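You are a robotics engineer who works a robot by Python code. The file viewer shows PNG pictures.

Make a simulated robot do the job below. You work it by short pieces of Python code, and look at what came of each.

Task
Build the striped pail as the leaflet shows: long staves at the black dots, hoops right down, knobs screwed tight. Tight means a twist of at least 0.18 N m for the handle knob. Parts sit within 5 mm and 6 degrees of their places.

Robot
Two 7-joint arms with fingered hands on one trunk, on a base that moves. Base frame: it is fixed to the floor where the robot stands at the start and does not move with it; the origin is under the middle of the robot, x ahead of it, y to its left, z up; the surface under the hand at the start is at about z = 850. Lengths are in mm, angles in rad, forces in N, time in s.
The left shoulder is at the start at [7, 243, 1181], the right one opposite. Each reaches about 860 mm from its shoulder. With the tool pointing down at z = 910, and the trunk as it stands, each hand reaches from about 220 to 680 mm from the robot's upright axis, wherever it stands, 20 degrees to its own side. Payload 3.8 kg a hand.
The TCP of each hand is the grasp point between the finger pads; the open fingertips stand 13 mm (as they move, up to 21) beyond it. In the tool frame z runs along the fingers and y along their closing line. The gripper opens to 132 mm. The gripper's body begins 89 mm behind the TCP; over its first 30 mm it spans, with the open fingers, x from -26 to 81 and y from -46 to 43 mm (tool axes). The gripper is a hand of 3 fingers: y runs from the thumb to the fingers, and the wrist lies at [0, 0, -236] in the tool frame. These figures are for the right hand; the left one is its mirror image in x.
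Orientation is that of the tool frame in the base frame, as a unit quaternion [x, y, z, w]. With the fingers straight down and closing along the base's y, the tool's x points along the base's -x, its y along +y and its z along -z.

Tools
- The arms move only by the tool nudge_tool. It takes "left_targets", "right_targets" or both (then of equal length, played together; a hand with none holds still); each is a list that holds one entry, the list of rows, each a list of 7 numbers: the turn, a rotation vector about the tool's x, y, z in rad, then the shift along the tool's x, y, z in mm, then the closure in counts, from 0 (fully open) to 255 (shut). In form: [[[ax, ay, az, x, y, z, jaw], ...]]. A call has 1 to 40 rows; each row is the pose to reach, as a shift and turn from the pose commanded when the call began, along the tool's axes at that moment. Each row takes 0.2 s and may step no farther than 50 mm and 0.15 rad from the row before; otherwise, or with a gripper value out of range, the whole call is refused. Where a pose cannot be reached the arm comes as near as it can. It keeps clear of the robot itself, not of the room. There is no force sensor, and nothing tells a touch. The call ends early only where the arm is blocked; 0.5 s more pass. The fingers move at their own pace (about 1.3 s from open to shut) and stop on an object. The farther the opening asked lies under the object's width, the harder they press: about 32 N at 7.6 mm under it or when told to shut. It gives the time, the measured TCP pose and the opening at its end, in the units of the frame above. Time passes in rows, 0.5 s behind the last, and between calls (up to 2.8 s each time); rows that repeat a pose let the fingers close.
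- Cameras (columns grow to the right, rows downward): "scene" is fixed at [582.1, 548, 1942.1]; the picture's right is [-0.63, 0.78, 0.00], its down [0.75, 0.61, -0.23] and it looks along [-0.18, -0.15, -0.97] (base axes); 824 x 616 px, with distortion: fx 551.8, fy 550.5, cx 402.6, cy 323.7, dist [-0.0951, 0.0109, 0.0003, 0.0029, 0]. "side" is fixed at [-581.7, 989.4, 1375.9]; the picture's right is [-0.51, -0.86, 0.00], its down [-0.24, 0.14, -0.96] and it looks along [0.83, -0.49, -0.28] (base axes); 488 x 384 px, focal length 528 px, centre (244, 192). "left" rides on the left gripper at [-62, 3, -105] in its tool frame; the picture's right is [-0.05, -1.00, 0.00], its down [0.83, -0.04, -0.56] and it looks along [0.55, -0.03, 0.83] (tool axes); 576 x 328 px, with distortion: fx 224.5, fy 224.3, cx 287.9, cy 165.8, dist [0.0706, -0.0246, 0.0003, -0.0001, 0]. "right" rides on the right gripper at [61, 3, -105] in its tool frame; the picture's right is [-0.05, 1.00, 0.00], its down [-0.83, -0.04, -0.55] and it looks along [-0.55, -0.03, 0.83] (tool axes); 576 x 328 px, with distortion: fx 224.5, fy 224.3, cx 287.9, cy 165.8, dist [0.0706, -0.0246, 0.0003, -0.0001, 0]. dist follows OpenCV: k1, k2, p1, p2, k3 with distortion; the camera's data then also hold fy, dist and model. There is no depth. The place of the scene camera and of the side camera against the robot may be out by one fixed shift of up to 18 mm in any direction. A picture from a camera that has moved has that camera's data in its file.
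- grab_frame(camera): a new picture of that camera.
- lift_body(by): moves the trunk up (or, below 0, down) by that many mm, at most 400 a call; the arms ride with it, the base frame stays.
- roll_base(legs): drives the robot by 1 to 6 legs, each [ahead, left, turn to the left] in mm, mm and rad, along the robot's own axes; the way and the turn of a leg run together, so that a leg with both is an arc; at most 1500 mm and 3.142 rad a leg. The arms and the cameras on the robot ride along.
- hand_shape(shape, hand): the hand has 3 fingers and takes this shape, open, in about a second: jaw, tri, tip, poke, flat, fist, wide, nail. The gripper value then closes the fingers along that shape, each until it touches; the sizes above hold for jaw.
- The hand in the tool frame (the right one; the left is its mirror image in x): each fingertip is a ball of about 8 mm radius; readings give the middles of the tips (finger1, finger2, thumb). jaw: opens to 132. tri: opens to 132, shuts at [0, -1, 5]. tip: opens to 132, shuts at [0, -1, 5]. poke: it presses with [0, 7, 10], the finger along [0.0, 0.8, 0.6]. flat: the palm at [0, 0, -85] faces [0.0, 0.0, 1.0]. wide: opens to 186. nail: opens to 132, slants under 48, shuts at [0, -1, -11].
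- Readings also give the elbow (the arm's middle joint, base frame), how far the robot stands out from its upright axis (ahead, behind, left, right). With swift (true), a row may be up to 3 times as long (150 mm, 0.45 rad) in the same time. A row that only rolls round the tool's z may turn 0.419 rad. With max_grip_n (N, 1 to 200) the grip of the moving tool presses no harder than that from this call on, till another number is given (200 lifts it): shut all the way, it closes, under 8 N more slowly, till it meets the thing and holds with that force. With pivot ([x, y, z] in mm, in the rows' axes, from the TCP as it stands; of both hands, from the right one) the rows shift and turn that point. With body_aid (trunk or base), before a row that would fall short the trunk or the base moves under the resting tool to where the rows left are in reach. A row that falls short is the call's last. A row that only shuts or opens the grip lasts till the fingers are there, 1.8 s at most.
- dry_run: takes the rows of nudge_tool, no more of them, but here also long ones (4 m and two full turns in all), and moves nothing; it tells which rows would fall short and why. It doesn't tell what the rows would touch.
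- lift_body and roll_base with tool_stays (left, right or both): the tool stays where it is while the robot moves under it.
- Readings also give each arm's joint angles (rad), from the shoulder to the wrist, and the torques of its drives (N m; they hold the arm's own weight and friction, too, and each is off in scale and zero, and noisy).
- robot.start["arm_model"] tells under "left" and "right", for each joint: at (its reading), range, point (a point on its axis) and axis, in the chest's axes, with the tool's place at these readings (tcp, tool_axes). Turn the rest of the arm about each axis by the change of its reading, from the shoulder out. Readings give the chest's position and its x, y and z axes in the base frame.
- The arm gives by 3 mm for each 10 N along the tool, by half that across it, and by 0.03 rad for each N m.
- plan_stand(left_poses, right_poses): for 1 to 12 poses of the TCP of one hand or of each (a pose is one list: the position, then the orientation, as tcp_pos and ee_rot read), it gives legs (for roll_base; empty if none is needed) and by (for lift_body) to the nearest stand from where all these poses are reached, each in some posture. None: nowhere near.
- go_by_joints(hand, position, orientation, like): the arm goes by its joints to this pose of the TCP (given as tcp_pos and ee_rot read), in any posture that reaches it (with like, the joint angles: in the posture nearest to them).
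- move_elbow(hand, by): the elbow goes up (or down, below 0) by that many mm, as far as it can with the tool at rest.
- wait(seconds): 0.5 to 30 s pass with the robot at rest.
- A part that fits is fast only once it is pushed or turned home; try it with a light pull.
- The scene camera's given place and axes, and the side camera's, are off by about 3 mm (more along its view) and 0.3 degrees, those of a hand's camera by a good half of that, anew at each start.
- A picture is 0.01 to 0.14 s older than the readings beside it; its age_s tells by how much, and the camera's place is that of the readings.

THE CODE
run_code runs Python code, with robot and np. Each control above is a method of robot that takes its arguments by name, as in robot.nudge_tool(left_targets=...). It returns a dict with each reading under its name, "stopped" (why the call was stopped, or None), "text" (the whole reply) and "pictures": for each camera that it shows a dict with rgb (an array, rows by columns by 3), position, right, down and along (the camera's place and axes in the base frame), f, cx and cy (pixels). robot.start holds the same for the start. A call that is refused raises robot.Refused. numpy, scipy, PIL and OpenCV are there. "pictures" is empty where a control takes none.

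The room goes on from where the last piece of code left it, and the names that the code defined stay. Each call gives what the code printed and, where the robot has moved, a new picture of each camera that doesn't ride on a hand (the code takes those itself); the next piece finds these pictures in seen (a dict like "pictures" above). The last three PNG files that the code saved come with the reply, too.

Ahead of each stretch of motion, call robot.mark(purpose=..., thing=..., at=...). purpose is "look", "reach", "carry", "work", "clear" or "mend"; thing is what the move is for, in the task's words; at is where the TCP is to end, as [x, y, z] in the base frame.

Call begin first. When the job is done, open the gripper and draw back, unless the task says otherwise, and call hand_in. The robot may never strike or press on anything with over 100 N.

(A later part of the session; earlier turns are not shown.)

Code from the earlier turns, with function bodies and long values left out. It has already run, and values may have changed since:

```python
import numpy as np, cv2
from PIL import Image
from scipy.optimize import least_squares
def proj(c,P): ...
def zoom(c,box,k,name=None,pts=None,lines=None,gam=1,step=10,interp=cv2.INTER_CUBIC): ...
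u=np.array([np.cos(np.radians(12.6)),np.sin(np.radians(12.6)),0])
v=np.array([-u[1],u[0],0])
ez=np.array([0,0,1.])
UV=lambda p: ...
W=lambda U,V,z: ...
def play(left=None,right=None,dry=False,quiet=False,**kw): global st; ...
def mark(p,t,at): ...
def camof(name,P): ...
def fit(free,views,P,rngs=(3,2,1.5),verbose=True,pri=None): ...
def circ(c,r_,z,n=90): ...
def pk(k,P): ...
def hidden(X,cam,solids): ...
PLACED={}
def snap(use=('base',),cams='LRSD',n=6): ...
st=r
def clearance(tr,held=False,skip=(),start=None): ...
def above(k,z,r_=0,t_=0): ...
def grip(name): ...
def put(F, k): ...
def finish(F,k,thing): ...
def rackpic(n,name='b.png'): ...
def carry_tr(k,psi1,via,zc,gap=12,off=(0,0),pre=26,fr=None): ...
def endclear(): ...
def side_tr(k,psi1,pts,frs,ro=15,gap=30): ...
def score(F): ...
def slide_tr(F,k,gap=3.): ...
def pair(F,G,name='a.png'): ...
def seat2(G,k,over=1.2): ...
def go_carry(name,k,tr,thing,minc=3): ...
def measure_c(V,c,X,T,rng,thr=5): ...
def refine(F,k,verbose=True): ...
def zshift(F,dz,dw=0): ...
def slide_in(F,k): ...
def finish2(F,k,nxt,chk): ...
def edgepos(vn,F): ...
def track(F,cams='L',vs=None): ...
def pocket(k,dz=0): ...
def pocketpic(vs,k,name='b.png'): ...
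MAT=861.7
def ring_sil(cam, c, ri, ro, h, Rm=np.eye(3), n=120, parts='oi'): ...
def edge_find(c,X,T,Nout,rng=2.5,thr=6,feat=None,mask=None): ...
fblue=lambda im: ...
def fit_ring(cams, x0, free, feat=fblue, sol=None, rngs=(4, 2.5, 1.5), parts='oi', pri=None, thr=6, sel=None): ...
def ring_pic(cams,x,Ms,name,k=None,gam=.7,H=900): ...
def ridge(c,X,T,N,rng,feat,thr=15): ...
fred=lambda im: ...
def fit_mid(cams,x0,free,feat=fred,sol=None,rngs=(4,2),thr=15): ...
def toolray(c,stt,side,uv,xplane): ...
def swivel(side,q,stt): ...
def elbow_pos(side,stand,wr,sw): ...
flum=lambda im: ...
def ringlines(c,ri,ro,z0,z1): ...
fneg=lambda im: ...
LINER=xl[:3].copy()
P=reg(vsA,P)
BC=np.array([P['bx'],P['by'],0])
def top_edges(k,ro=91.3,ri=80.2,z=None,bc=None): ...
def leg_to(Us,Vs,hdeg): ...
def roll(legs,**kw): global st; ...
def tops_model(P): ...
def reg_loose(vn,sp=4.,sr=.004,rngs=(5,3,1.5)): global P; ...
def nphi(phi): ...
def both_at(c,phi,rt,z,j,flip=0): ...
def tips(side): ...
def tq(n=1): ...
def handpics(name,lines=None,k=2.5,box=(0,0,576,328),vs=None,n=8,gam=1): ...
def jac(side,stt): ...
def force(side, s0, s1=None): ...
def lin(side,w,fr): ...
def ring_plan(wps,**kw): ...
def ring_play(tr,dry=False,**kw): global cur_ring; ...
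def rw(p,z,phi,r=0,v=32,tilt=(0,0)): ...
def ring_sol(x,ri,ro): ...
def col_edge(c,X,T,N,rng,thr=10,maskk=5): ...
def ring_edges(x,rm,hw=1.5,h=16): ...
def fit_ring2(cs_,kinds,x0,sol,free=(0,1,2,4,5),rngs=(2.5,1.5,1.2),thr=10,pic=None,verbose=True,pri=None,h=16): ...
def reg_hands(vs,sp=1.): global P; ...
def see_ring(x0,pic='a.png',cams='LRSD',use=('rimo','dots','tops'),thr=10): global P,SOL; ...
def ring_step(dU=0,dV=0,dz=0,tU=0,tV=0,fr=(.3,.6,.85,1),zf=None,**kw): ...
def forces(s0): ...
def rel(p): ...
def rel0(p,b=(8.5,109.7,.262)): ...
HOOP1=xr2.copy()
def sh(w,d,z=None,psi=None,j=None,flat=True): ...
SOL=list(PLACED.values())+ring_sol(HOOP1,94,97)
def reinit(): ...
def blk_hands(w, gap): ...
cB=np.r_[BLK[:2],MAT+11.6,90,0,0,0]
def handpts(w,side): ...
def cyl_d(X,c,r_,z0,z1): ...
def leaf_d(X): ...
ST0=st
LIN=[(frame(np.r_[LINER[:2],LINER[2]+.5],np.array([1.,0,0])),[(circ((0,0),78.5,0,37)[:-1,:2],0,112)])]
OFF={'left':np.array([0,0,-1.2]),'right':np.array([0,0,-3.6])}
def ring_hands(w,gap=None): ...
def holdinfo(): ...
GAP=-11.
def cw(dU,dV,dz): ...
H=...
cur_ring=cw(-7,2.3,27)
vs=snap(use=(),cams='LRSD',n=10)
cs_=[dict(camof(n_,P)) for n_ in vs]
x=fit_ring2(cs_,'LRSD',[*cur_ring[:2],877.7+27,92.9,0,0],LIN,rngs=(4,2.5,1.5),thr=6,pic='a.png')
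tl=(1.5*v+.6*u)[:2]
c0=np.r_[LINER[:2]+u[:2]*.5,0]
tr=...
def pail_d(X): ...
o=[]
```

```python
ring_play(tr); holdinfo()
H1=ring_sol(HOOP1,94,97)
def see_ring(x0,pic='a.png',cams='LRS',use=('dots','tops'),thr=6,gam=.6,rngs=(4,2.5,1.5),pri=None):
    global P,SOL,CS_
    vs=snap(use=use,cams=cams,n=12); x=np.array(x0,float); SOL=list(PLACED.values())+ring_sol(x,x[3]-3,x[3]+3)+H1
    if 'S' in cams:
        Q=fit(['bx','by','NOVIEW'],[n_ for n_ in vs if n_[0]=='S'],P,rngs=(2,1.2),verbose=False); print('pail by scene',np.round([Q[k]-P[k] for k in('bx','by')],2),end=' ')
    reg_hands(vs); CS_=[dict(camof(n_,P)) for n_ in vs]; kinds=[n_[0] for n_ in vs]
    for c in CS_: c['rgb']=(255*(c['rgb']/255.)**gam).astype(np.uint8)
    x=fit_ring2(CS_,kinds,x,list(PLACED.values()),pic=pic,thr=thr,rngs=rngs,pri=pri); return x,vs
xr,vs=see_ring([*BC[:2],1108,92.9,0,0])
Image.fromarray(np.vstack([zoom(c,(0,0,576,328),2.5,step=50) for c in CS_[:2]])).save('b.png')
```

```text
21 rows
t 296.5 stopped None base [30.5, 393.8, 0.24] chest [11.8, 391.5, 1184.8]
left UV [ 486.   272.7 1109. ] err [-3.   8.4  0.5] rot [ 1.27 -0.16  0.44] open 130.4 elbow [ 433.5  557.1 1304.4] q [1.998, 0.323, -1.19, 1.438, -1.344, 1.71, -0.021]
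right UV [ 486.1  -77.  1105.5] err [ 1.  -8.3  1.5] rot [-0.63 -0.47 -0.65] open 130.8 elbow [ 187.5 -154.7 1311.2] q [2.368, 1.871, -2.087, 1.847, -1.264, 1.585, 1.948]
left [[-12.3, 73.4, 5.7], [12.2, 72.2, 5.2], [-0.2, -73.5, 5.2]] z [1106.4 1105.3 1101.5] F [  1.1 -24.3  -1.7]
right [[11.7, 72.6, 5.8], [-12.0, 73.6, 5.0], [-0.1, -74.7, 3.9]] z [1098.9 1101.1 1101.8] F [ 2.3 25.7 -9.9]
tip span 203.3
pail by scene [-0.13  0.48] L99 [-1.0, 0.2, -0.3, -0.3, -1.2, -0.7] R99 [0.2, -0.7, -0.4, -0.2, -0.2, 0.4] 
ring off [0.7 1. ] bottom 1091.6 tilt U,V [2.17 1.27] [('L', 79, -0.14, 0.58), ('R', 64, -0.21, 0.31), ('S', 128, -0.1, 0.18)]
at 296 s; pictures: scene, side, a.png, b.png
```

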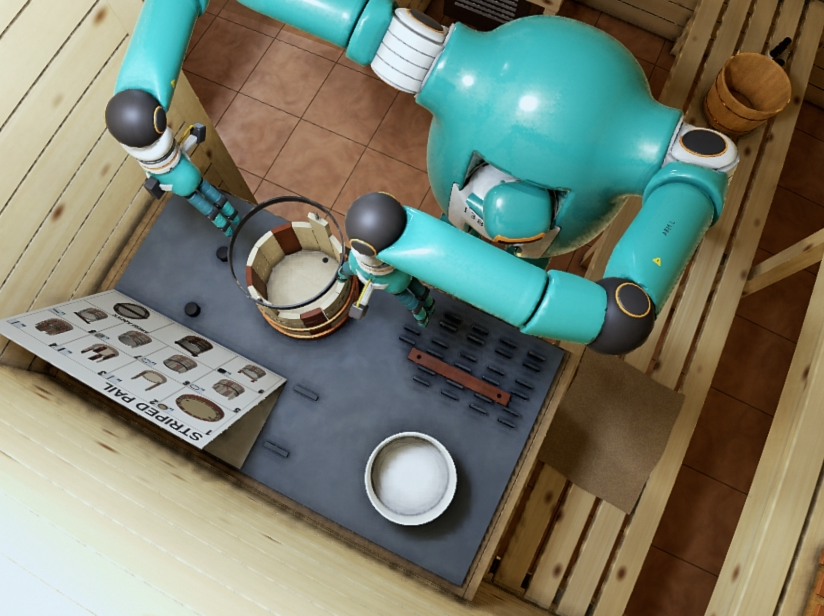

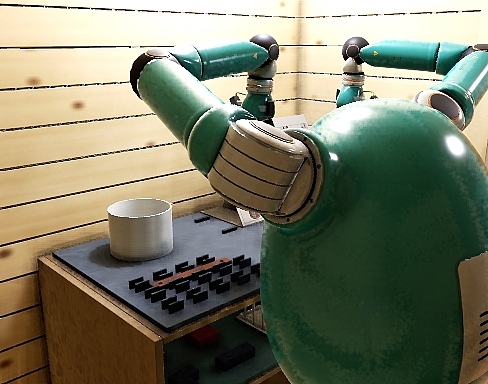

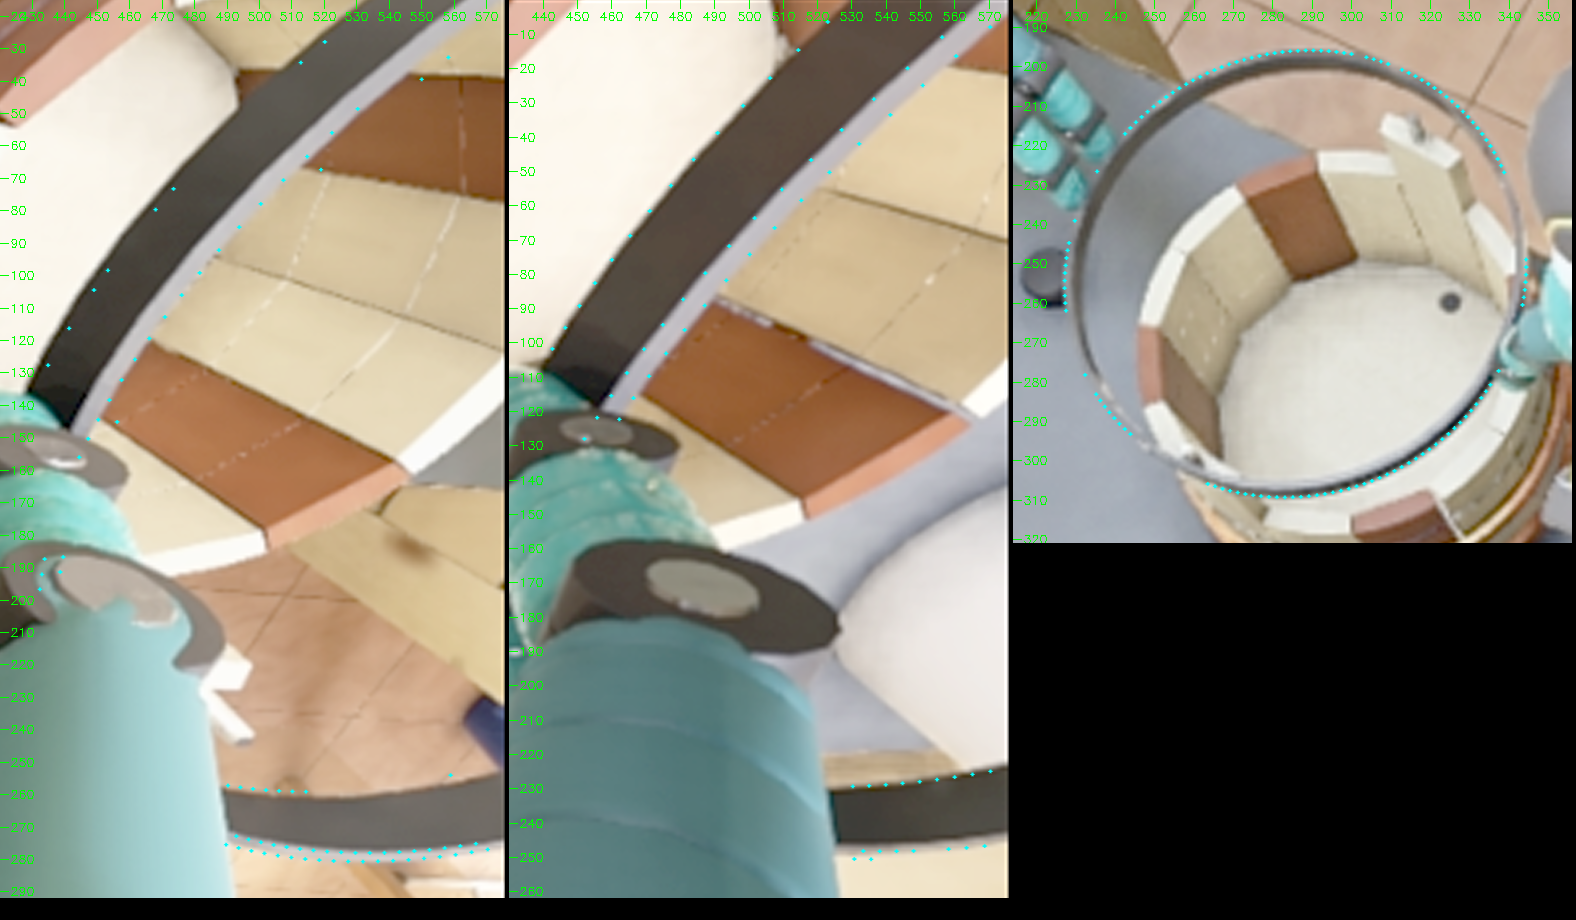

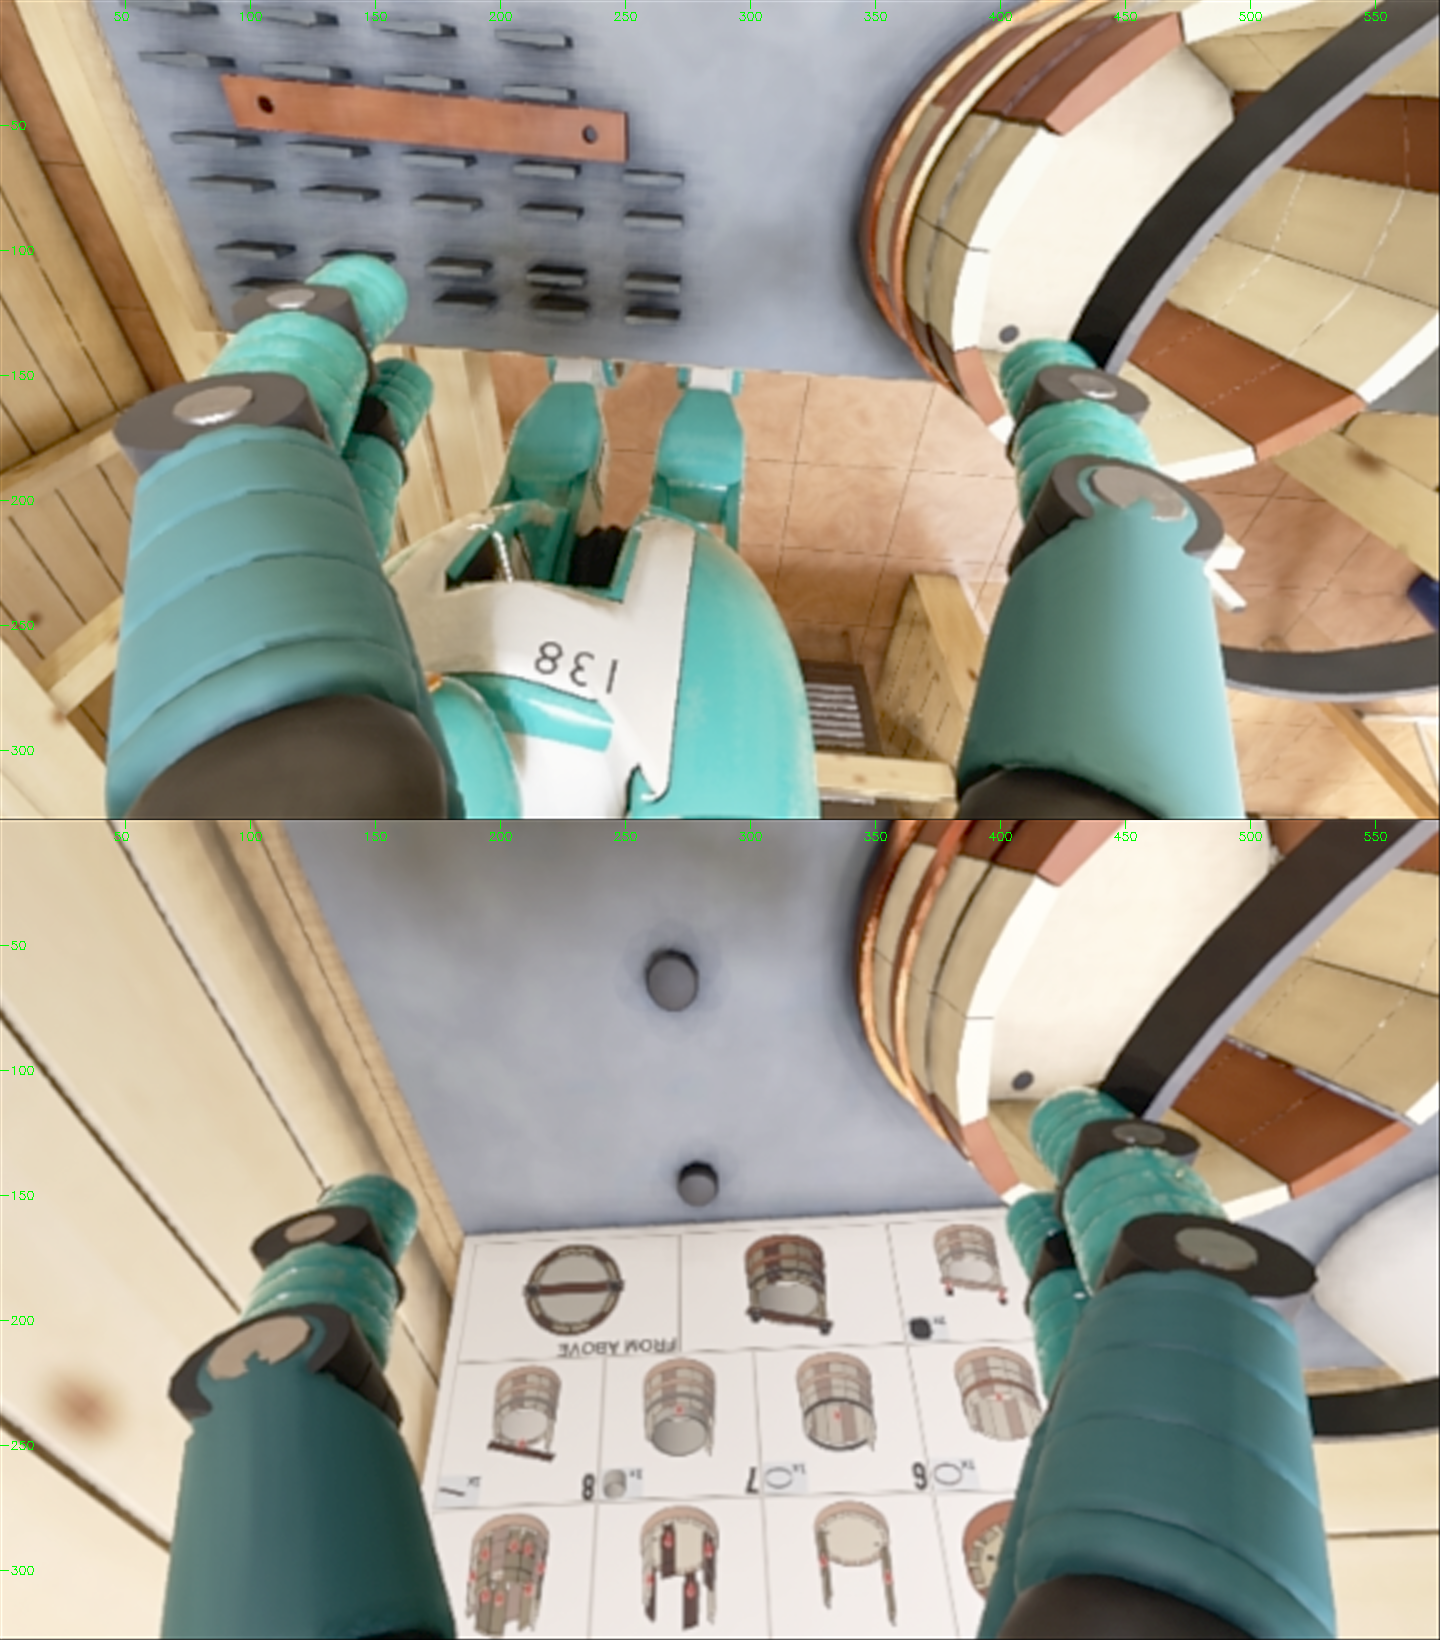

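```python
sol=list(PLACED.values())
for h_ in(15.5,16,16.5):
    x=fit_ring2(CS_,'LRS',xr,sol,free=(0,1,2,3,4,5),rngs=(4,3,2,1.5),thr=6,h=h_); print(h_,x[3].round(2))
for sel_ in((0,),(1,),(0,2),(1,2),(0,1)):
    x=fit_ring2([CS_[i] for i in sel_],['LRS'[i] for i in sel_],[*xr[:3],92.9,0,0],sol,rngs=(6,4,3,2,1.5),thr=6,pic='a.png' if sel_==(0,1) else None)
```

```text
ring off [-0.4  2.3] bottom 1091.6 tilt U,V [2.96 1.48] [('L', 69, 0.02, 0.7), ('R', 62, -0.3, 0.39), ('S', 148, 0.04, 0.32)]
15.5 92.32
ring off [-0.   2.2] bottom 1090.9 tilt U,V [3.   1.65] [('L', 74, 0.04, 0.65), ('R', 67, -0.42, 0.55), ('S', 148, 0.07, 0.29)]
16 92.39
ring off [-0.1  2.2] bottom 1090.3 tilt U,V [2.83 1.31] [('L', 70, 0.08, 0.51), ('R', 68, -0.2, 0.38), ('S', 149, -0.03, 0.26)]
16.5 92.11
ring off [ 1.1 -0.4] bottom 1089.8 tilt U,V [-0.17  0.83] [('L', 90, -0.12, 0.23)]
ring off [-1.   0.9] bottom 1092.8 tilt U,V [2.95 2.45] [('R', 68, -0.13, 0.26)]
ring off [-1.2  0.2] bottom 1086.4 tilt U,V [3.28 3.17] [('L', 98, 0.11, 0.47), ('S', 149, 0.02, 0.22)]
ring off [0.3 2.2] bottom 1091.9 tilt U,V [3.82 2.46] [('R', 63, -0.26, 0.43), ('S', 147, 0.21, 0.29)]
ring off [ 1.2 -0.3] bottom 1089.8 tilt U,V [-0.06  0.93] [('L', 88, -0.04, 0.23), ('R', 60, -0.17, 0.5)]
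at 296 s; pictures: a.png
```

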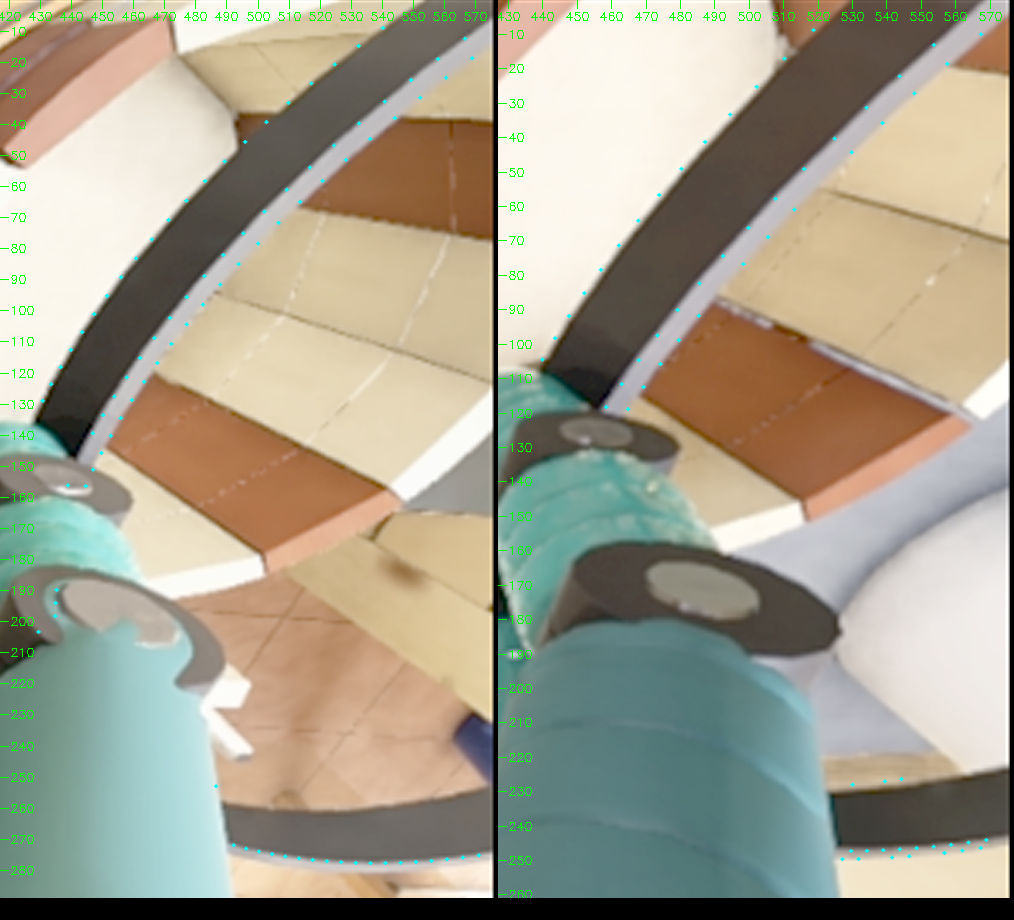

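```python
def band_edges(c,kd,x,h=16,hw=1.5):
    E=ring_edges(x,x[3],hw,h); N=E[0][2]; T=E[0][1]; up=E[0][0][0]-E[2][0][0]; up/=np.linalg.norm(up); d=c['position']-E[0][0]; d/=np.linalg.norm(d,axis=1,keepdims=True); fa=(d*N).sum(1); U_=np.tile(up,(len(N),1))
    if kd=='S': return [(np.where((fa>0)[:,None],E[2][0],E[0][0]),T,N,np.ones(len(N),bool)),(np.where((fa<0)[:,None],E[3][0],E[1][0]),T,-N,np.ones(len(N),bool))]
    return [(E[0][0],T,U_,fa>.15),(E[2][0],T,-U_,fa>.15),(E[1][0],T,U_,fa<-.2),(E[3][0],T,-U_,fa<-.2)]
def fit_band(cs_,kinds,x0,sol,free=(0,1,2,4,5),rngs=(6,4,2.5,1.5),thr=12,pic=None,h=16,pri=None,verbose=True):
    x=np.r_[np.array(x0,float)[:6],0.,0.]; free=list(free)+([6] if 'S' in kinds else [])+([7] if kinds!='S' else [])
    for rng in rngs:
        Ms=[]
        for c,kd in zip(cs_,kinds):
            m=[]
            for ei,(X,T,N,ok0) in enumerate(band_edges(c,kd,x,h)):
                ok,q,nv=edge_find(c,X,T,N,min(rng,2.) if kd=='S' else rng,thr,flum); ok&=ok0&~hidden(X+ez*.2,c['position'],sol)
                if kd!='S':
                    p=np.clip((q-nv*3).round().astype(int),0,[575,327]); ok&=c['rgb'][p[:,1],p[:,0]].max(1)<125
                m.append((ei,ok,q[ok],nv[ok]))
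            Ms.append(m)
        def res(y):
            z=x.copy(); z[free]=y; out=[]
            for c,kd,m in zip(cs_,kinds,Ms):
                E=band_edges(c,kd,z,h); out.append(np.concatenate([((proj(c,E[ei][0][ok])-q)*nv).sum(1)+z[6 if kd=='S' else 7] for ei,ok,q,nv in m]))
            return out
        def f(y):
            d=np.concatenate(res(y))/.35; z=x.copy(); z[free]=y
            return np.r_[np.sign(d)*np.sqrt(np.log1p(d*d)),[(z[k]-m)/s for k,(m,s) in (pri or {}).items()],z[6:]/.5]
        o=least_squares(f,x[free]); x[free]=o.x
    if verbose: print(kinds,'ring off',UV(x[:3]-[P['bx'],P['by'],0])[:2],'bottom',round(x[2]-h,1),'r',x[3].round(2),'tilt U,V',np.round([np.r_[x[4:6],0]@u,np.r_[x[4:6],0]@v],2),'bias',x[6:].round(2),[(kd,len(d),round(float(np.median(np.abs(d))),2)) for kd,d in zip(kinds,res(x[free])) if len(d)])
    if pic:
        ims=[]
        for c,m,kd in zip(cs_,Ms,kinds):
            E=band_edges(c,kd,x,h); X=np.concatenate([E[ei][0][ok] for ei,ok,_,_ in m])
            if not len(X): continue
            uv=proj(c,X); Hh,Ww=c['rgb'].shape[:2]; lo=np.maximum(uv.min(0)-25,0).astype(int); hi=np.minimum(uv.max(0)+14,[Ww,Hh]); kk=min(900/(hi-lo)[1],640/(hi-lo)[0]); im=zoom(c,(*lo,*hi),kk)
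            for p in (uv-lo)*kk: cv2.circle(im,(int(p[0]*16),int(p[1]*16)),22,(255,0,255),-1,cv2.LINE_AA,4)
            ims.append(np.pad(im,((0,920-im.shape[0]),(0,4),(0,0))))
        Image.fromarray(np.hstack(ims)).save(pic)
    return x[:6]
x0=[*BC[:2],1106.5,92.9,0,0]
for sel_ in((0,),(1,),(0,1),(0,1,2)):
    x=fit_band([CS_[i] for i in sel_],''.join('LRS'[i] for i in sel_),x0,sol)
xr=fit_band(CS_,'LRS',x,sol,free=(0,1,2,3,4,5),pic='a.png')
x=fit_band(CS_[2:],'S',xr,sol,free=(0,1,3))
```

```text
L ring off [1.2 3.2] bottom 1093.2 r 92.9 tilt U,V [0.68 0.78] bias [ 0.   -0.92] [('L', 72, 0.12)]
R ring off [-0.4 -2.1] bottom 1093.0 r 92.9 tilt U,V [0.64 2.03] bias [ 0.  -1.1] [('R', 44, 0.08)]
LR ring off [0.9 0.8] bottom 1089.9 r 92.9 tilt U,V [0.68 0.81] bias [ 0.   -0.62] [('L', 41, 0.07), ('R', 46, 0.27)]
LRS ring off [0.1 0.6] bottom 1089.8 r 92.9 tilt U,V [0.72 2.17] bias [-0.21 -0.6 ] [('L', 81, 0.22), ('R', 29, 0.1), ('S', 245, 0.2)]
LRS ring off [0.3 0.8] bottom 1090.8 r 93.49 tilt U,V [0.83 1.47] bias [-0.15 -0.68] [('L', 78, 0.18), ('R', 45, 0.24), ('S', 245, 0.16)]
S ring off [0.3 0.8] bottom 1090.8 r 93.24 tilt U,V [0.83 1.47] bias [-0.18  0.  ] [('S', 248, 0.12)]
at 296 s; pictures: a.png
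```

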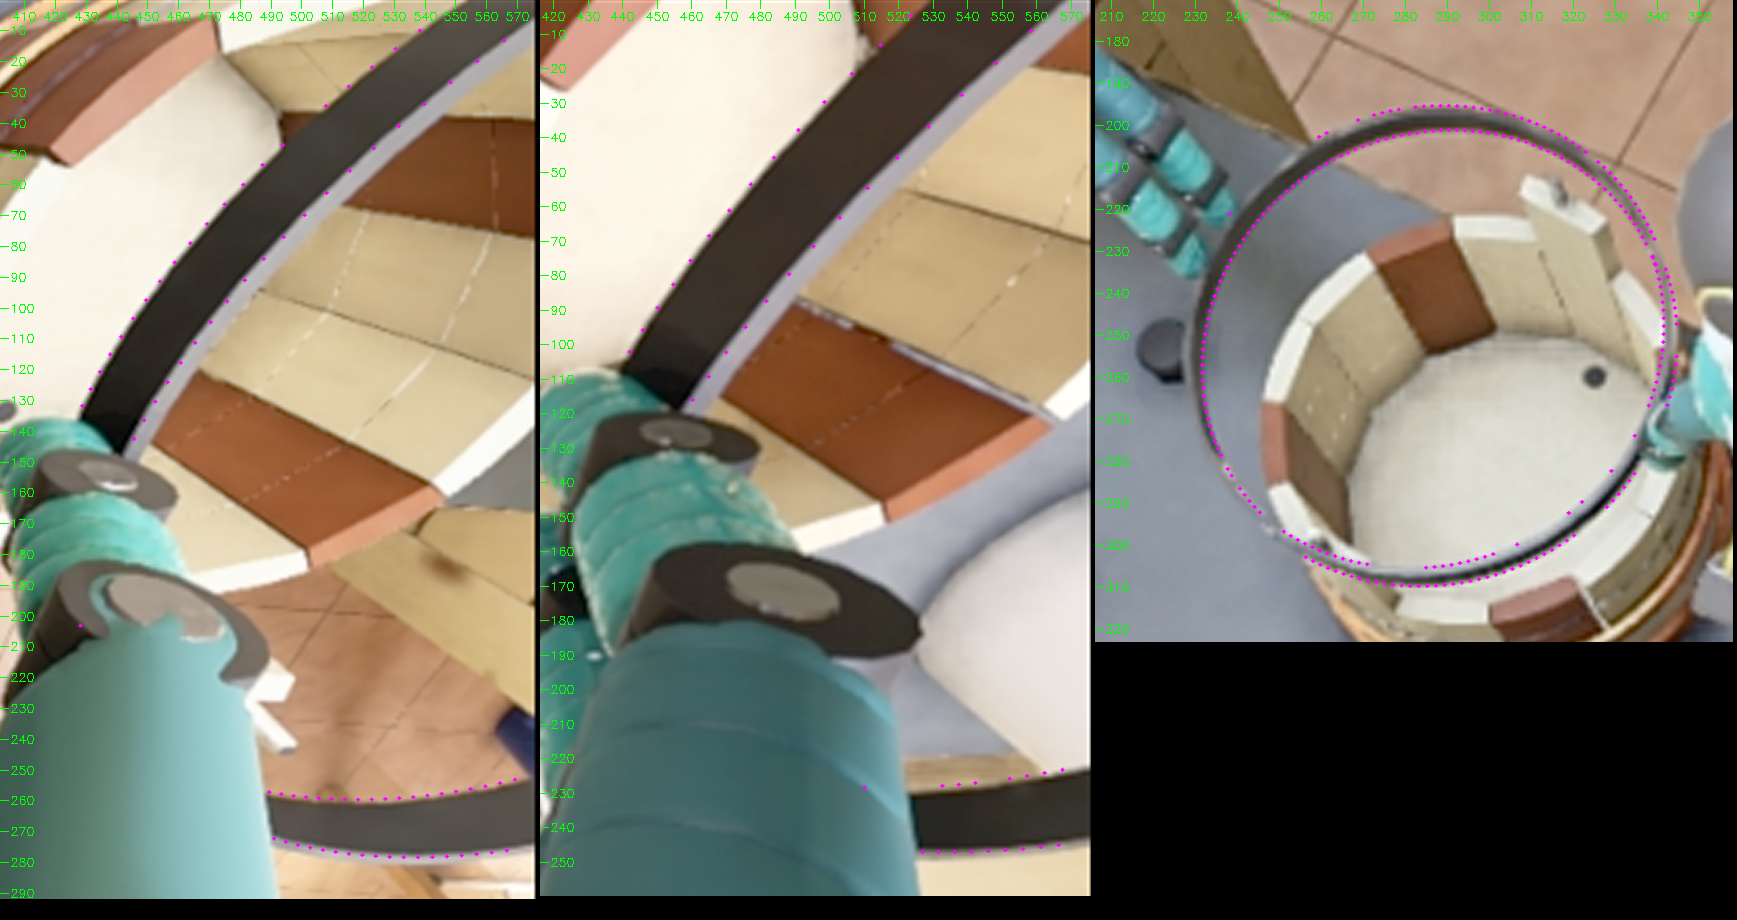

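```python
RM=93.3
def see_black(z,pic='a.png',cams='LRS',x0=None):
    global P,SOL,CS_
    vs=snap(use=('dots','tops'),cams=cams,n=12); x=np.array([*BC[:2],z+16,RM,0,0]) if x0 is None else np.array(x0); SOL=list(PLACED.values())+ring_sol(x,x[3]-3,x[3]+3)+H1
    if 'S' in cams:
        Q=fit(['bx','by','NOVIEW'],[n_ for n_ in vs if n_[0]=='S'],P,rngs=(2,1.2),verbose=False); print('pail by scene',UV(np.r_[[Q[k]-P[k] for k in('bx','by')],0])[:2],end=' ')
    reg_hands(vs); CS_=[dict(camof(n_,P)) for n_ in vs]
    for c in CS_: c['rgb']=(255*(c['rgb']/255.)**.6).astype(np.uint8)
    x=fit_band(CS_,cams,x,list(PLACED.values()),pic=pic,rngs=(5,3.5,2.5,1.5)); fit_band(CS_[-1:],'S',x,list(PLACED.values()),free=(0,1),rngs=(1.5,)); return x,vs
STA=st
ring_step(dU=-.3,dV=-.8,dz=-26,tU=-.7,tV=-1.0,fr=(.5,1,1,1,1),zf=(.1,.35,.65,.9,1)); forces(STA)
xr,vs=see_black(1064.8)
```

```text
5 rows
t 298.0 stopped None base [30.5, 393.8, 0.24] chest [12.1, 391.9, 1184.8]
left UV [ 485.5  272.8 1080.7] err [-3.3  9.2  0.2] rot [ 1.27 -0.12  0.42] open 128.2 elbow [ 443.6  564.3 1289.4] q [1.955, 0.325, -1.222, 1.497, -1.391, 1.656, 0.014]
right UV [ 484.9  -77.7 1082.5] err [ 0.2 -8.4  2.5] rot [-0.73 -0.45 -0.57] open 130.9 elbow [ 182.  -158.1 1307.3] q [2.327, 1.892, -2.1, 1.897, -1.309, 1.52, 1.962]
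dF {'left': array([ 0.4, -1.7,  0. ]), 'right': array([ 0.1,  2. , -0.4])} z err [np.float64(0.2), np.float64(2.5)]
pail by scene [-0.2  0.7] L100 [-0.3, -0.5, -0.2, 1.5, -1.3, -0.4] R100 [0.8, -1.3, -0.1, -0.8, -0.4, -0.6] 
LRS ring off [-0.1  0.4] bottom 1065.0 r 93.3 tilt U,V [-0.32  0.68] bias [-0.22 -0.52] [('L', 59, 0.13), ('R', 37, 0.14), ('S', 248, 0.13)]
S ring off [-0.1  0.4] bottom 1065.0 r 93.3 tilt U,V [-0.32  0.68] bias [-0.21  0.  ] [('S', 248, 0.12)]
at 298 s; pictures: scene, side, a.png
```

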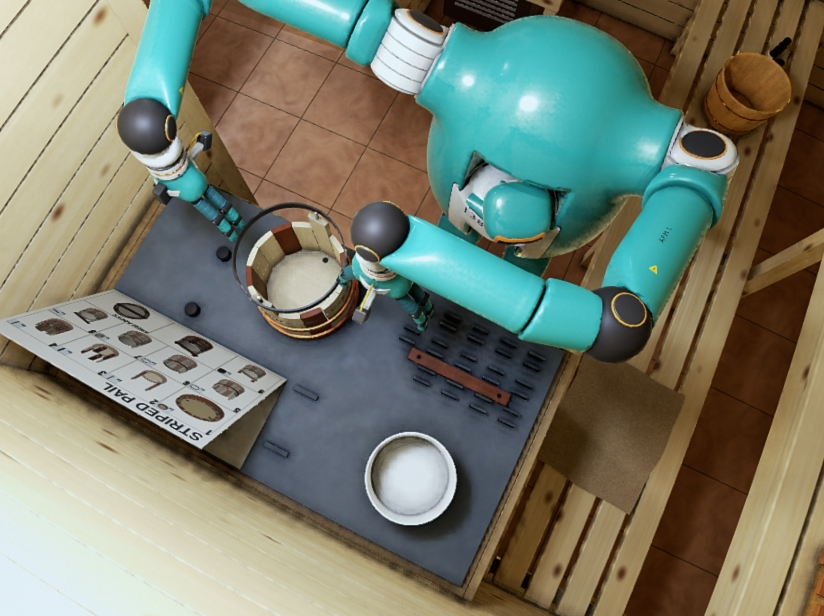

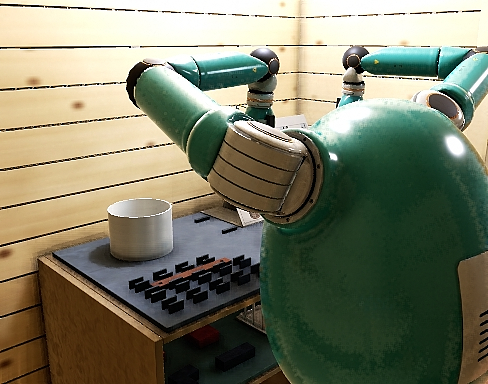

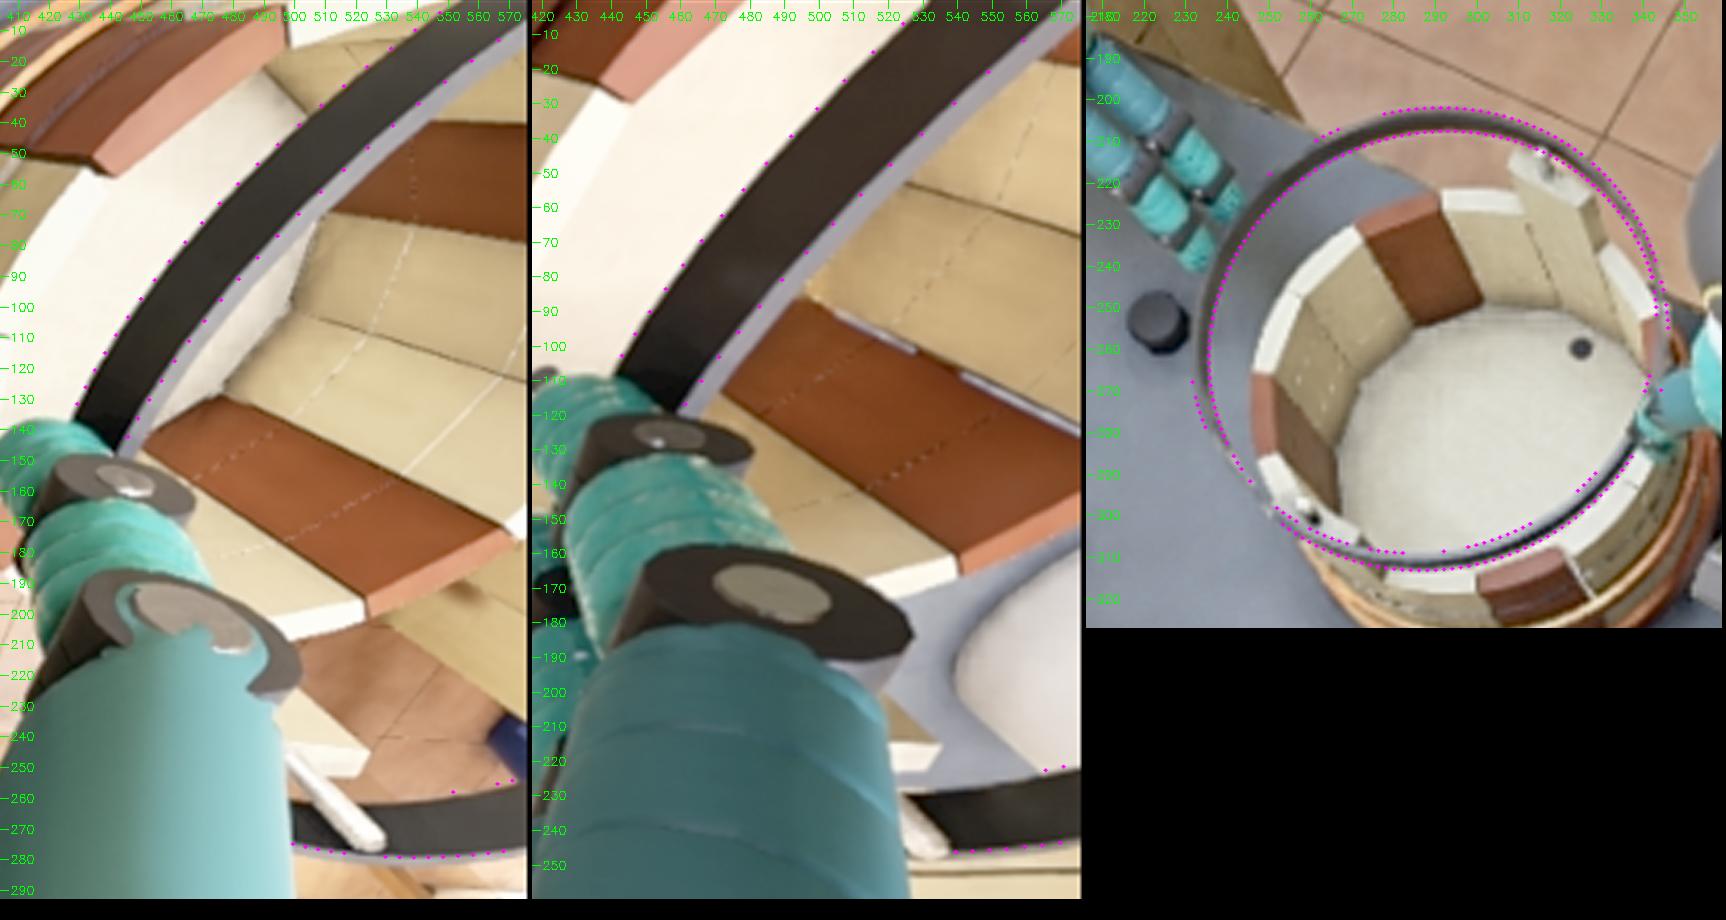

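```python
STA=st
ring_step(dz=-11,tU=.2,tV=-.3,fr=(.25,.55,.85,1)); forces(STA)
xr,vs=see_black(1054)
```

```text
4 rows
t 299.2 stopped None base [30.5, 393.8, 0.24] chest [12.0, 391.8, 1184.8]
left UV [ 487.6  273.  1071.4] err [-1.2  9.9  1.3] rot [1.11 0.26 0.54] open 129.5 elbow [ 444.   565.3 1285.8] q [1.939, 0.319, -1.236, 1.503, -1.407, 1.642, 0.017]
right UV [ 485.7  -77.2 1070.2] err [ 0.8 -7.8  1.8] rot [-0.61 -0.62 -0.32] open 131.0 elbow [ 178.4 -157.6 1304.8] q [2.302, 1.902, -2.108, 1.915, -1.325, 1.478, 1.96]
dF {'left': array([-0.3, -0.7, -0.5]), 'right': array([ 0.6,  0.2, -1.2])} z err [np.float64(1.3), np.float64(1.8)]
pail by scene [-0.2  0.7] L101 [-1.1, -0.8, -1.3, 0.9, -1.4, -0.6] R101 [0.6, -1.3, -0.3, 0.8, -1.0, -0.4] 
LRS ring off [0.4 0.4] bottom 1053.2 r 93.3 tilt U,V [-0.08 -0.52] bias [-0.2 -0.6] [('L', 59, 0.19), ('R', 34, 0.22), ('S', 231, 0.17)]
S ring off [0.4 0.5] bottom 1053.2 r 93.3 tilt U,V [-0.08 -0.52] bias [-0.23  0.  ] [('S', 230, 0.16)]
at 299 s; pictures: scene, side, a.png
```

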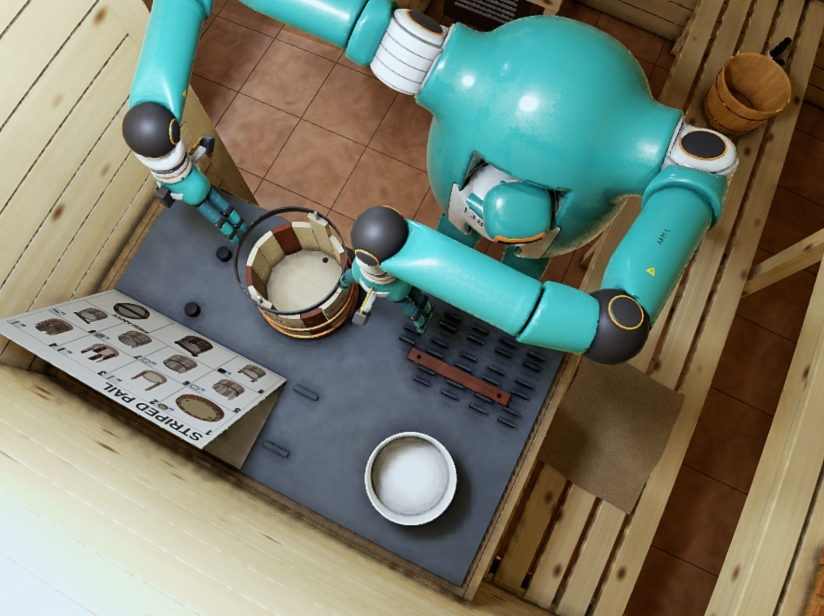

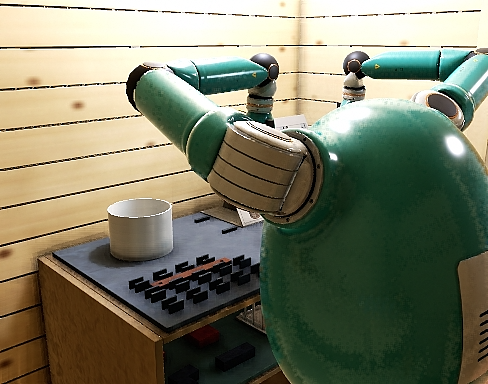

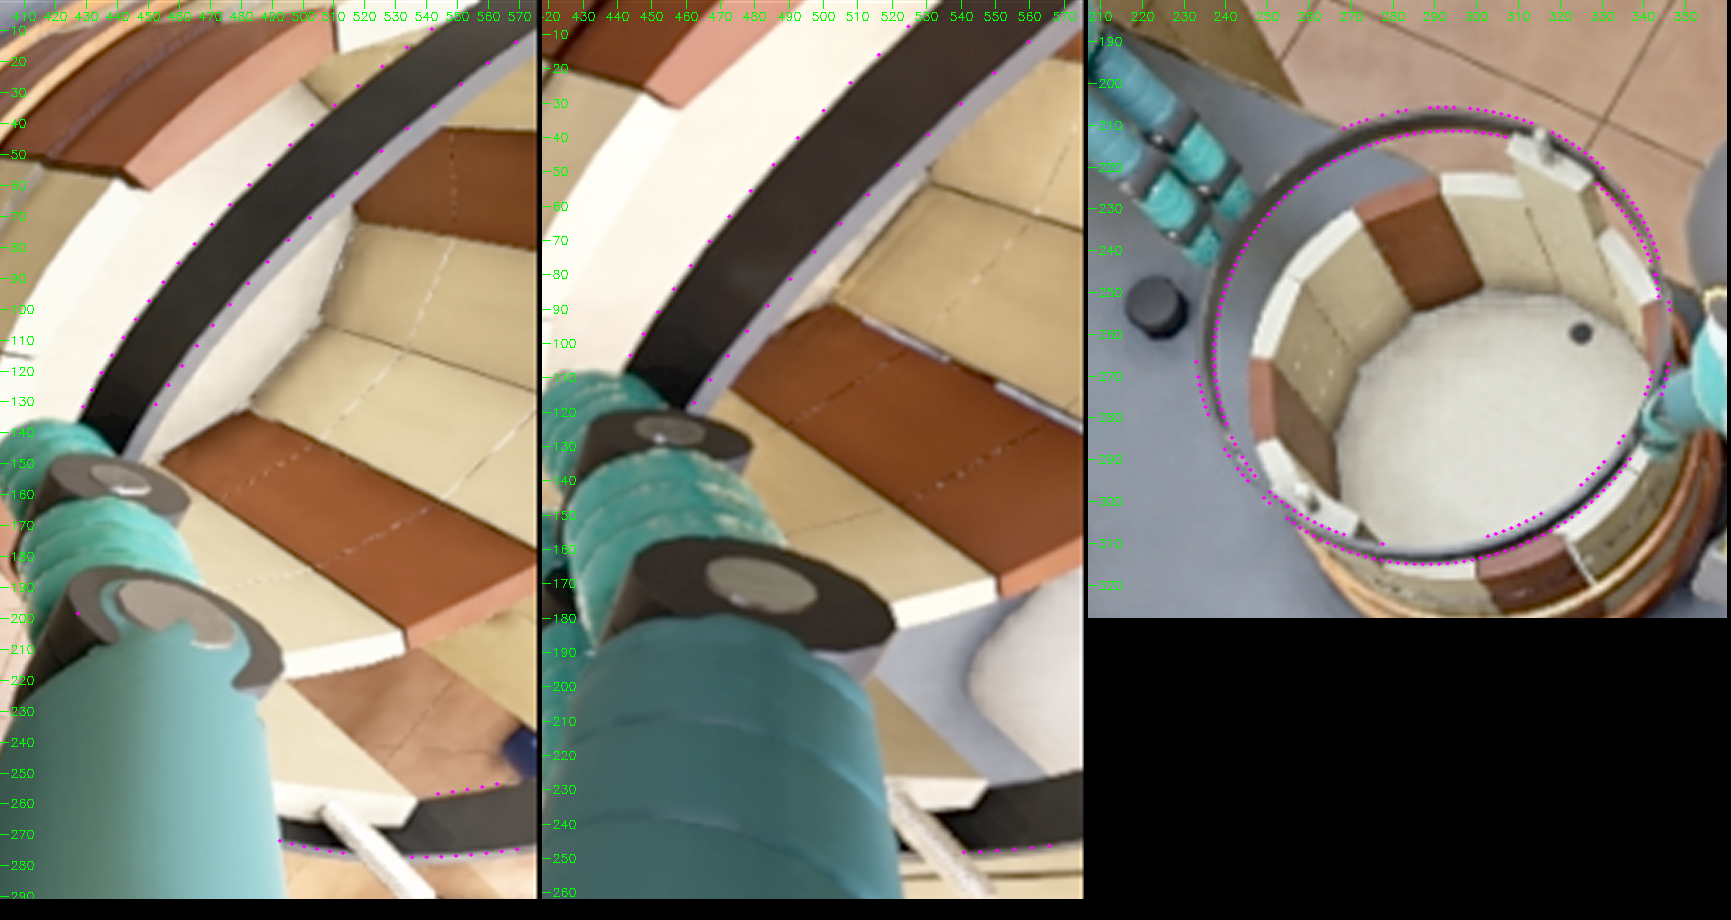

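```python
ring_step(dU=-.3,dV=-.2,dz=-39,tV=.2,fr=(.1,.35,.65,.9,1)); forces(STA)
xr,vs=see_black(1014.2)
```

```text
5 rows
t 300.8 stopped None base [30.5, 393.8, 0.24] chest [12.1, 391.8, 1184.8]
left UV [ 486.8  272.  1032.1] err [-1.6  9.   1. ] rot [1.27 0.08 0.43] open 128.9 elbow [ 450.6  567.7 1261.1] q [1.885, 0.302, -1.285, 1.534, -1.459, 1.588, 0.04]
right UV [ 485.4  -78.9 1031.5] err [ 1.2 -9.2  2.1] rot [-0.57 -0.82 -0.21] open 129.8 elbow [ 181.  -159.9 1301.7] q [2.218, 1.895, -2.142, 1.946, -1.361, 1.361, 1.969]
dF {'left': array([0.3, 0.3, 1.3]), 'right': array([ 0.5, -0.6, -1.6])} z err [np.float64(1.0), np.float64(2.1)]
pail by scene [0.1 0.5] L102 [-0.7, 0.7, -0.5, 1.0, -0.3, -0.2] R102 [-0.1, 0.1, -0.3, 0.0, -0.1, 0.0] 
LRS ring off [1. 1.] bottom 1014.2 r 93.3 tilt U,V [0.03 1.72] bias [-0.86 -0.4 ] [('L', 37, 0.27), ('R', 34, 0.17), ('S', 238, 0.37)]
S ring off [1.2 1.3] bottom 1014.2 r 93.3 tilt U,V [0.03 1.72] bias [-0.9  0. ] [('S', 244, 0.29)]
at 301 s; pictures: scene, side, a.png
```

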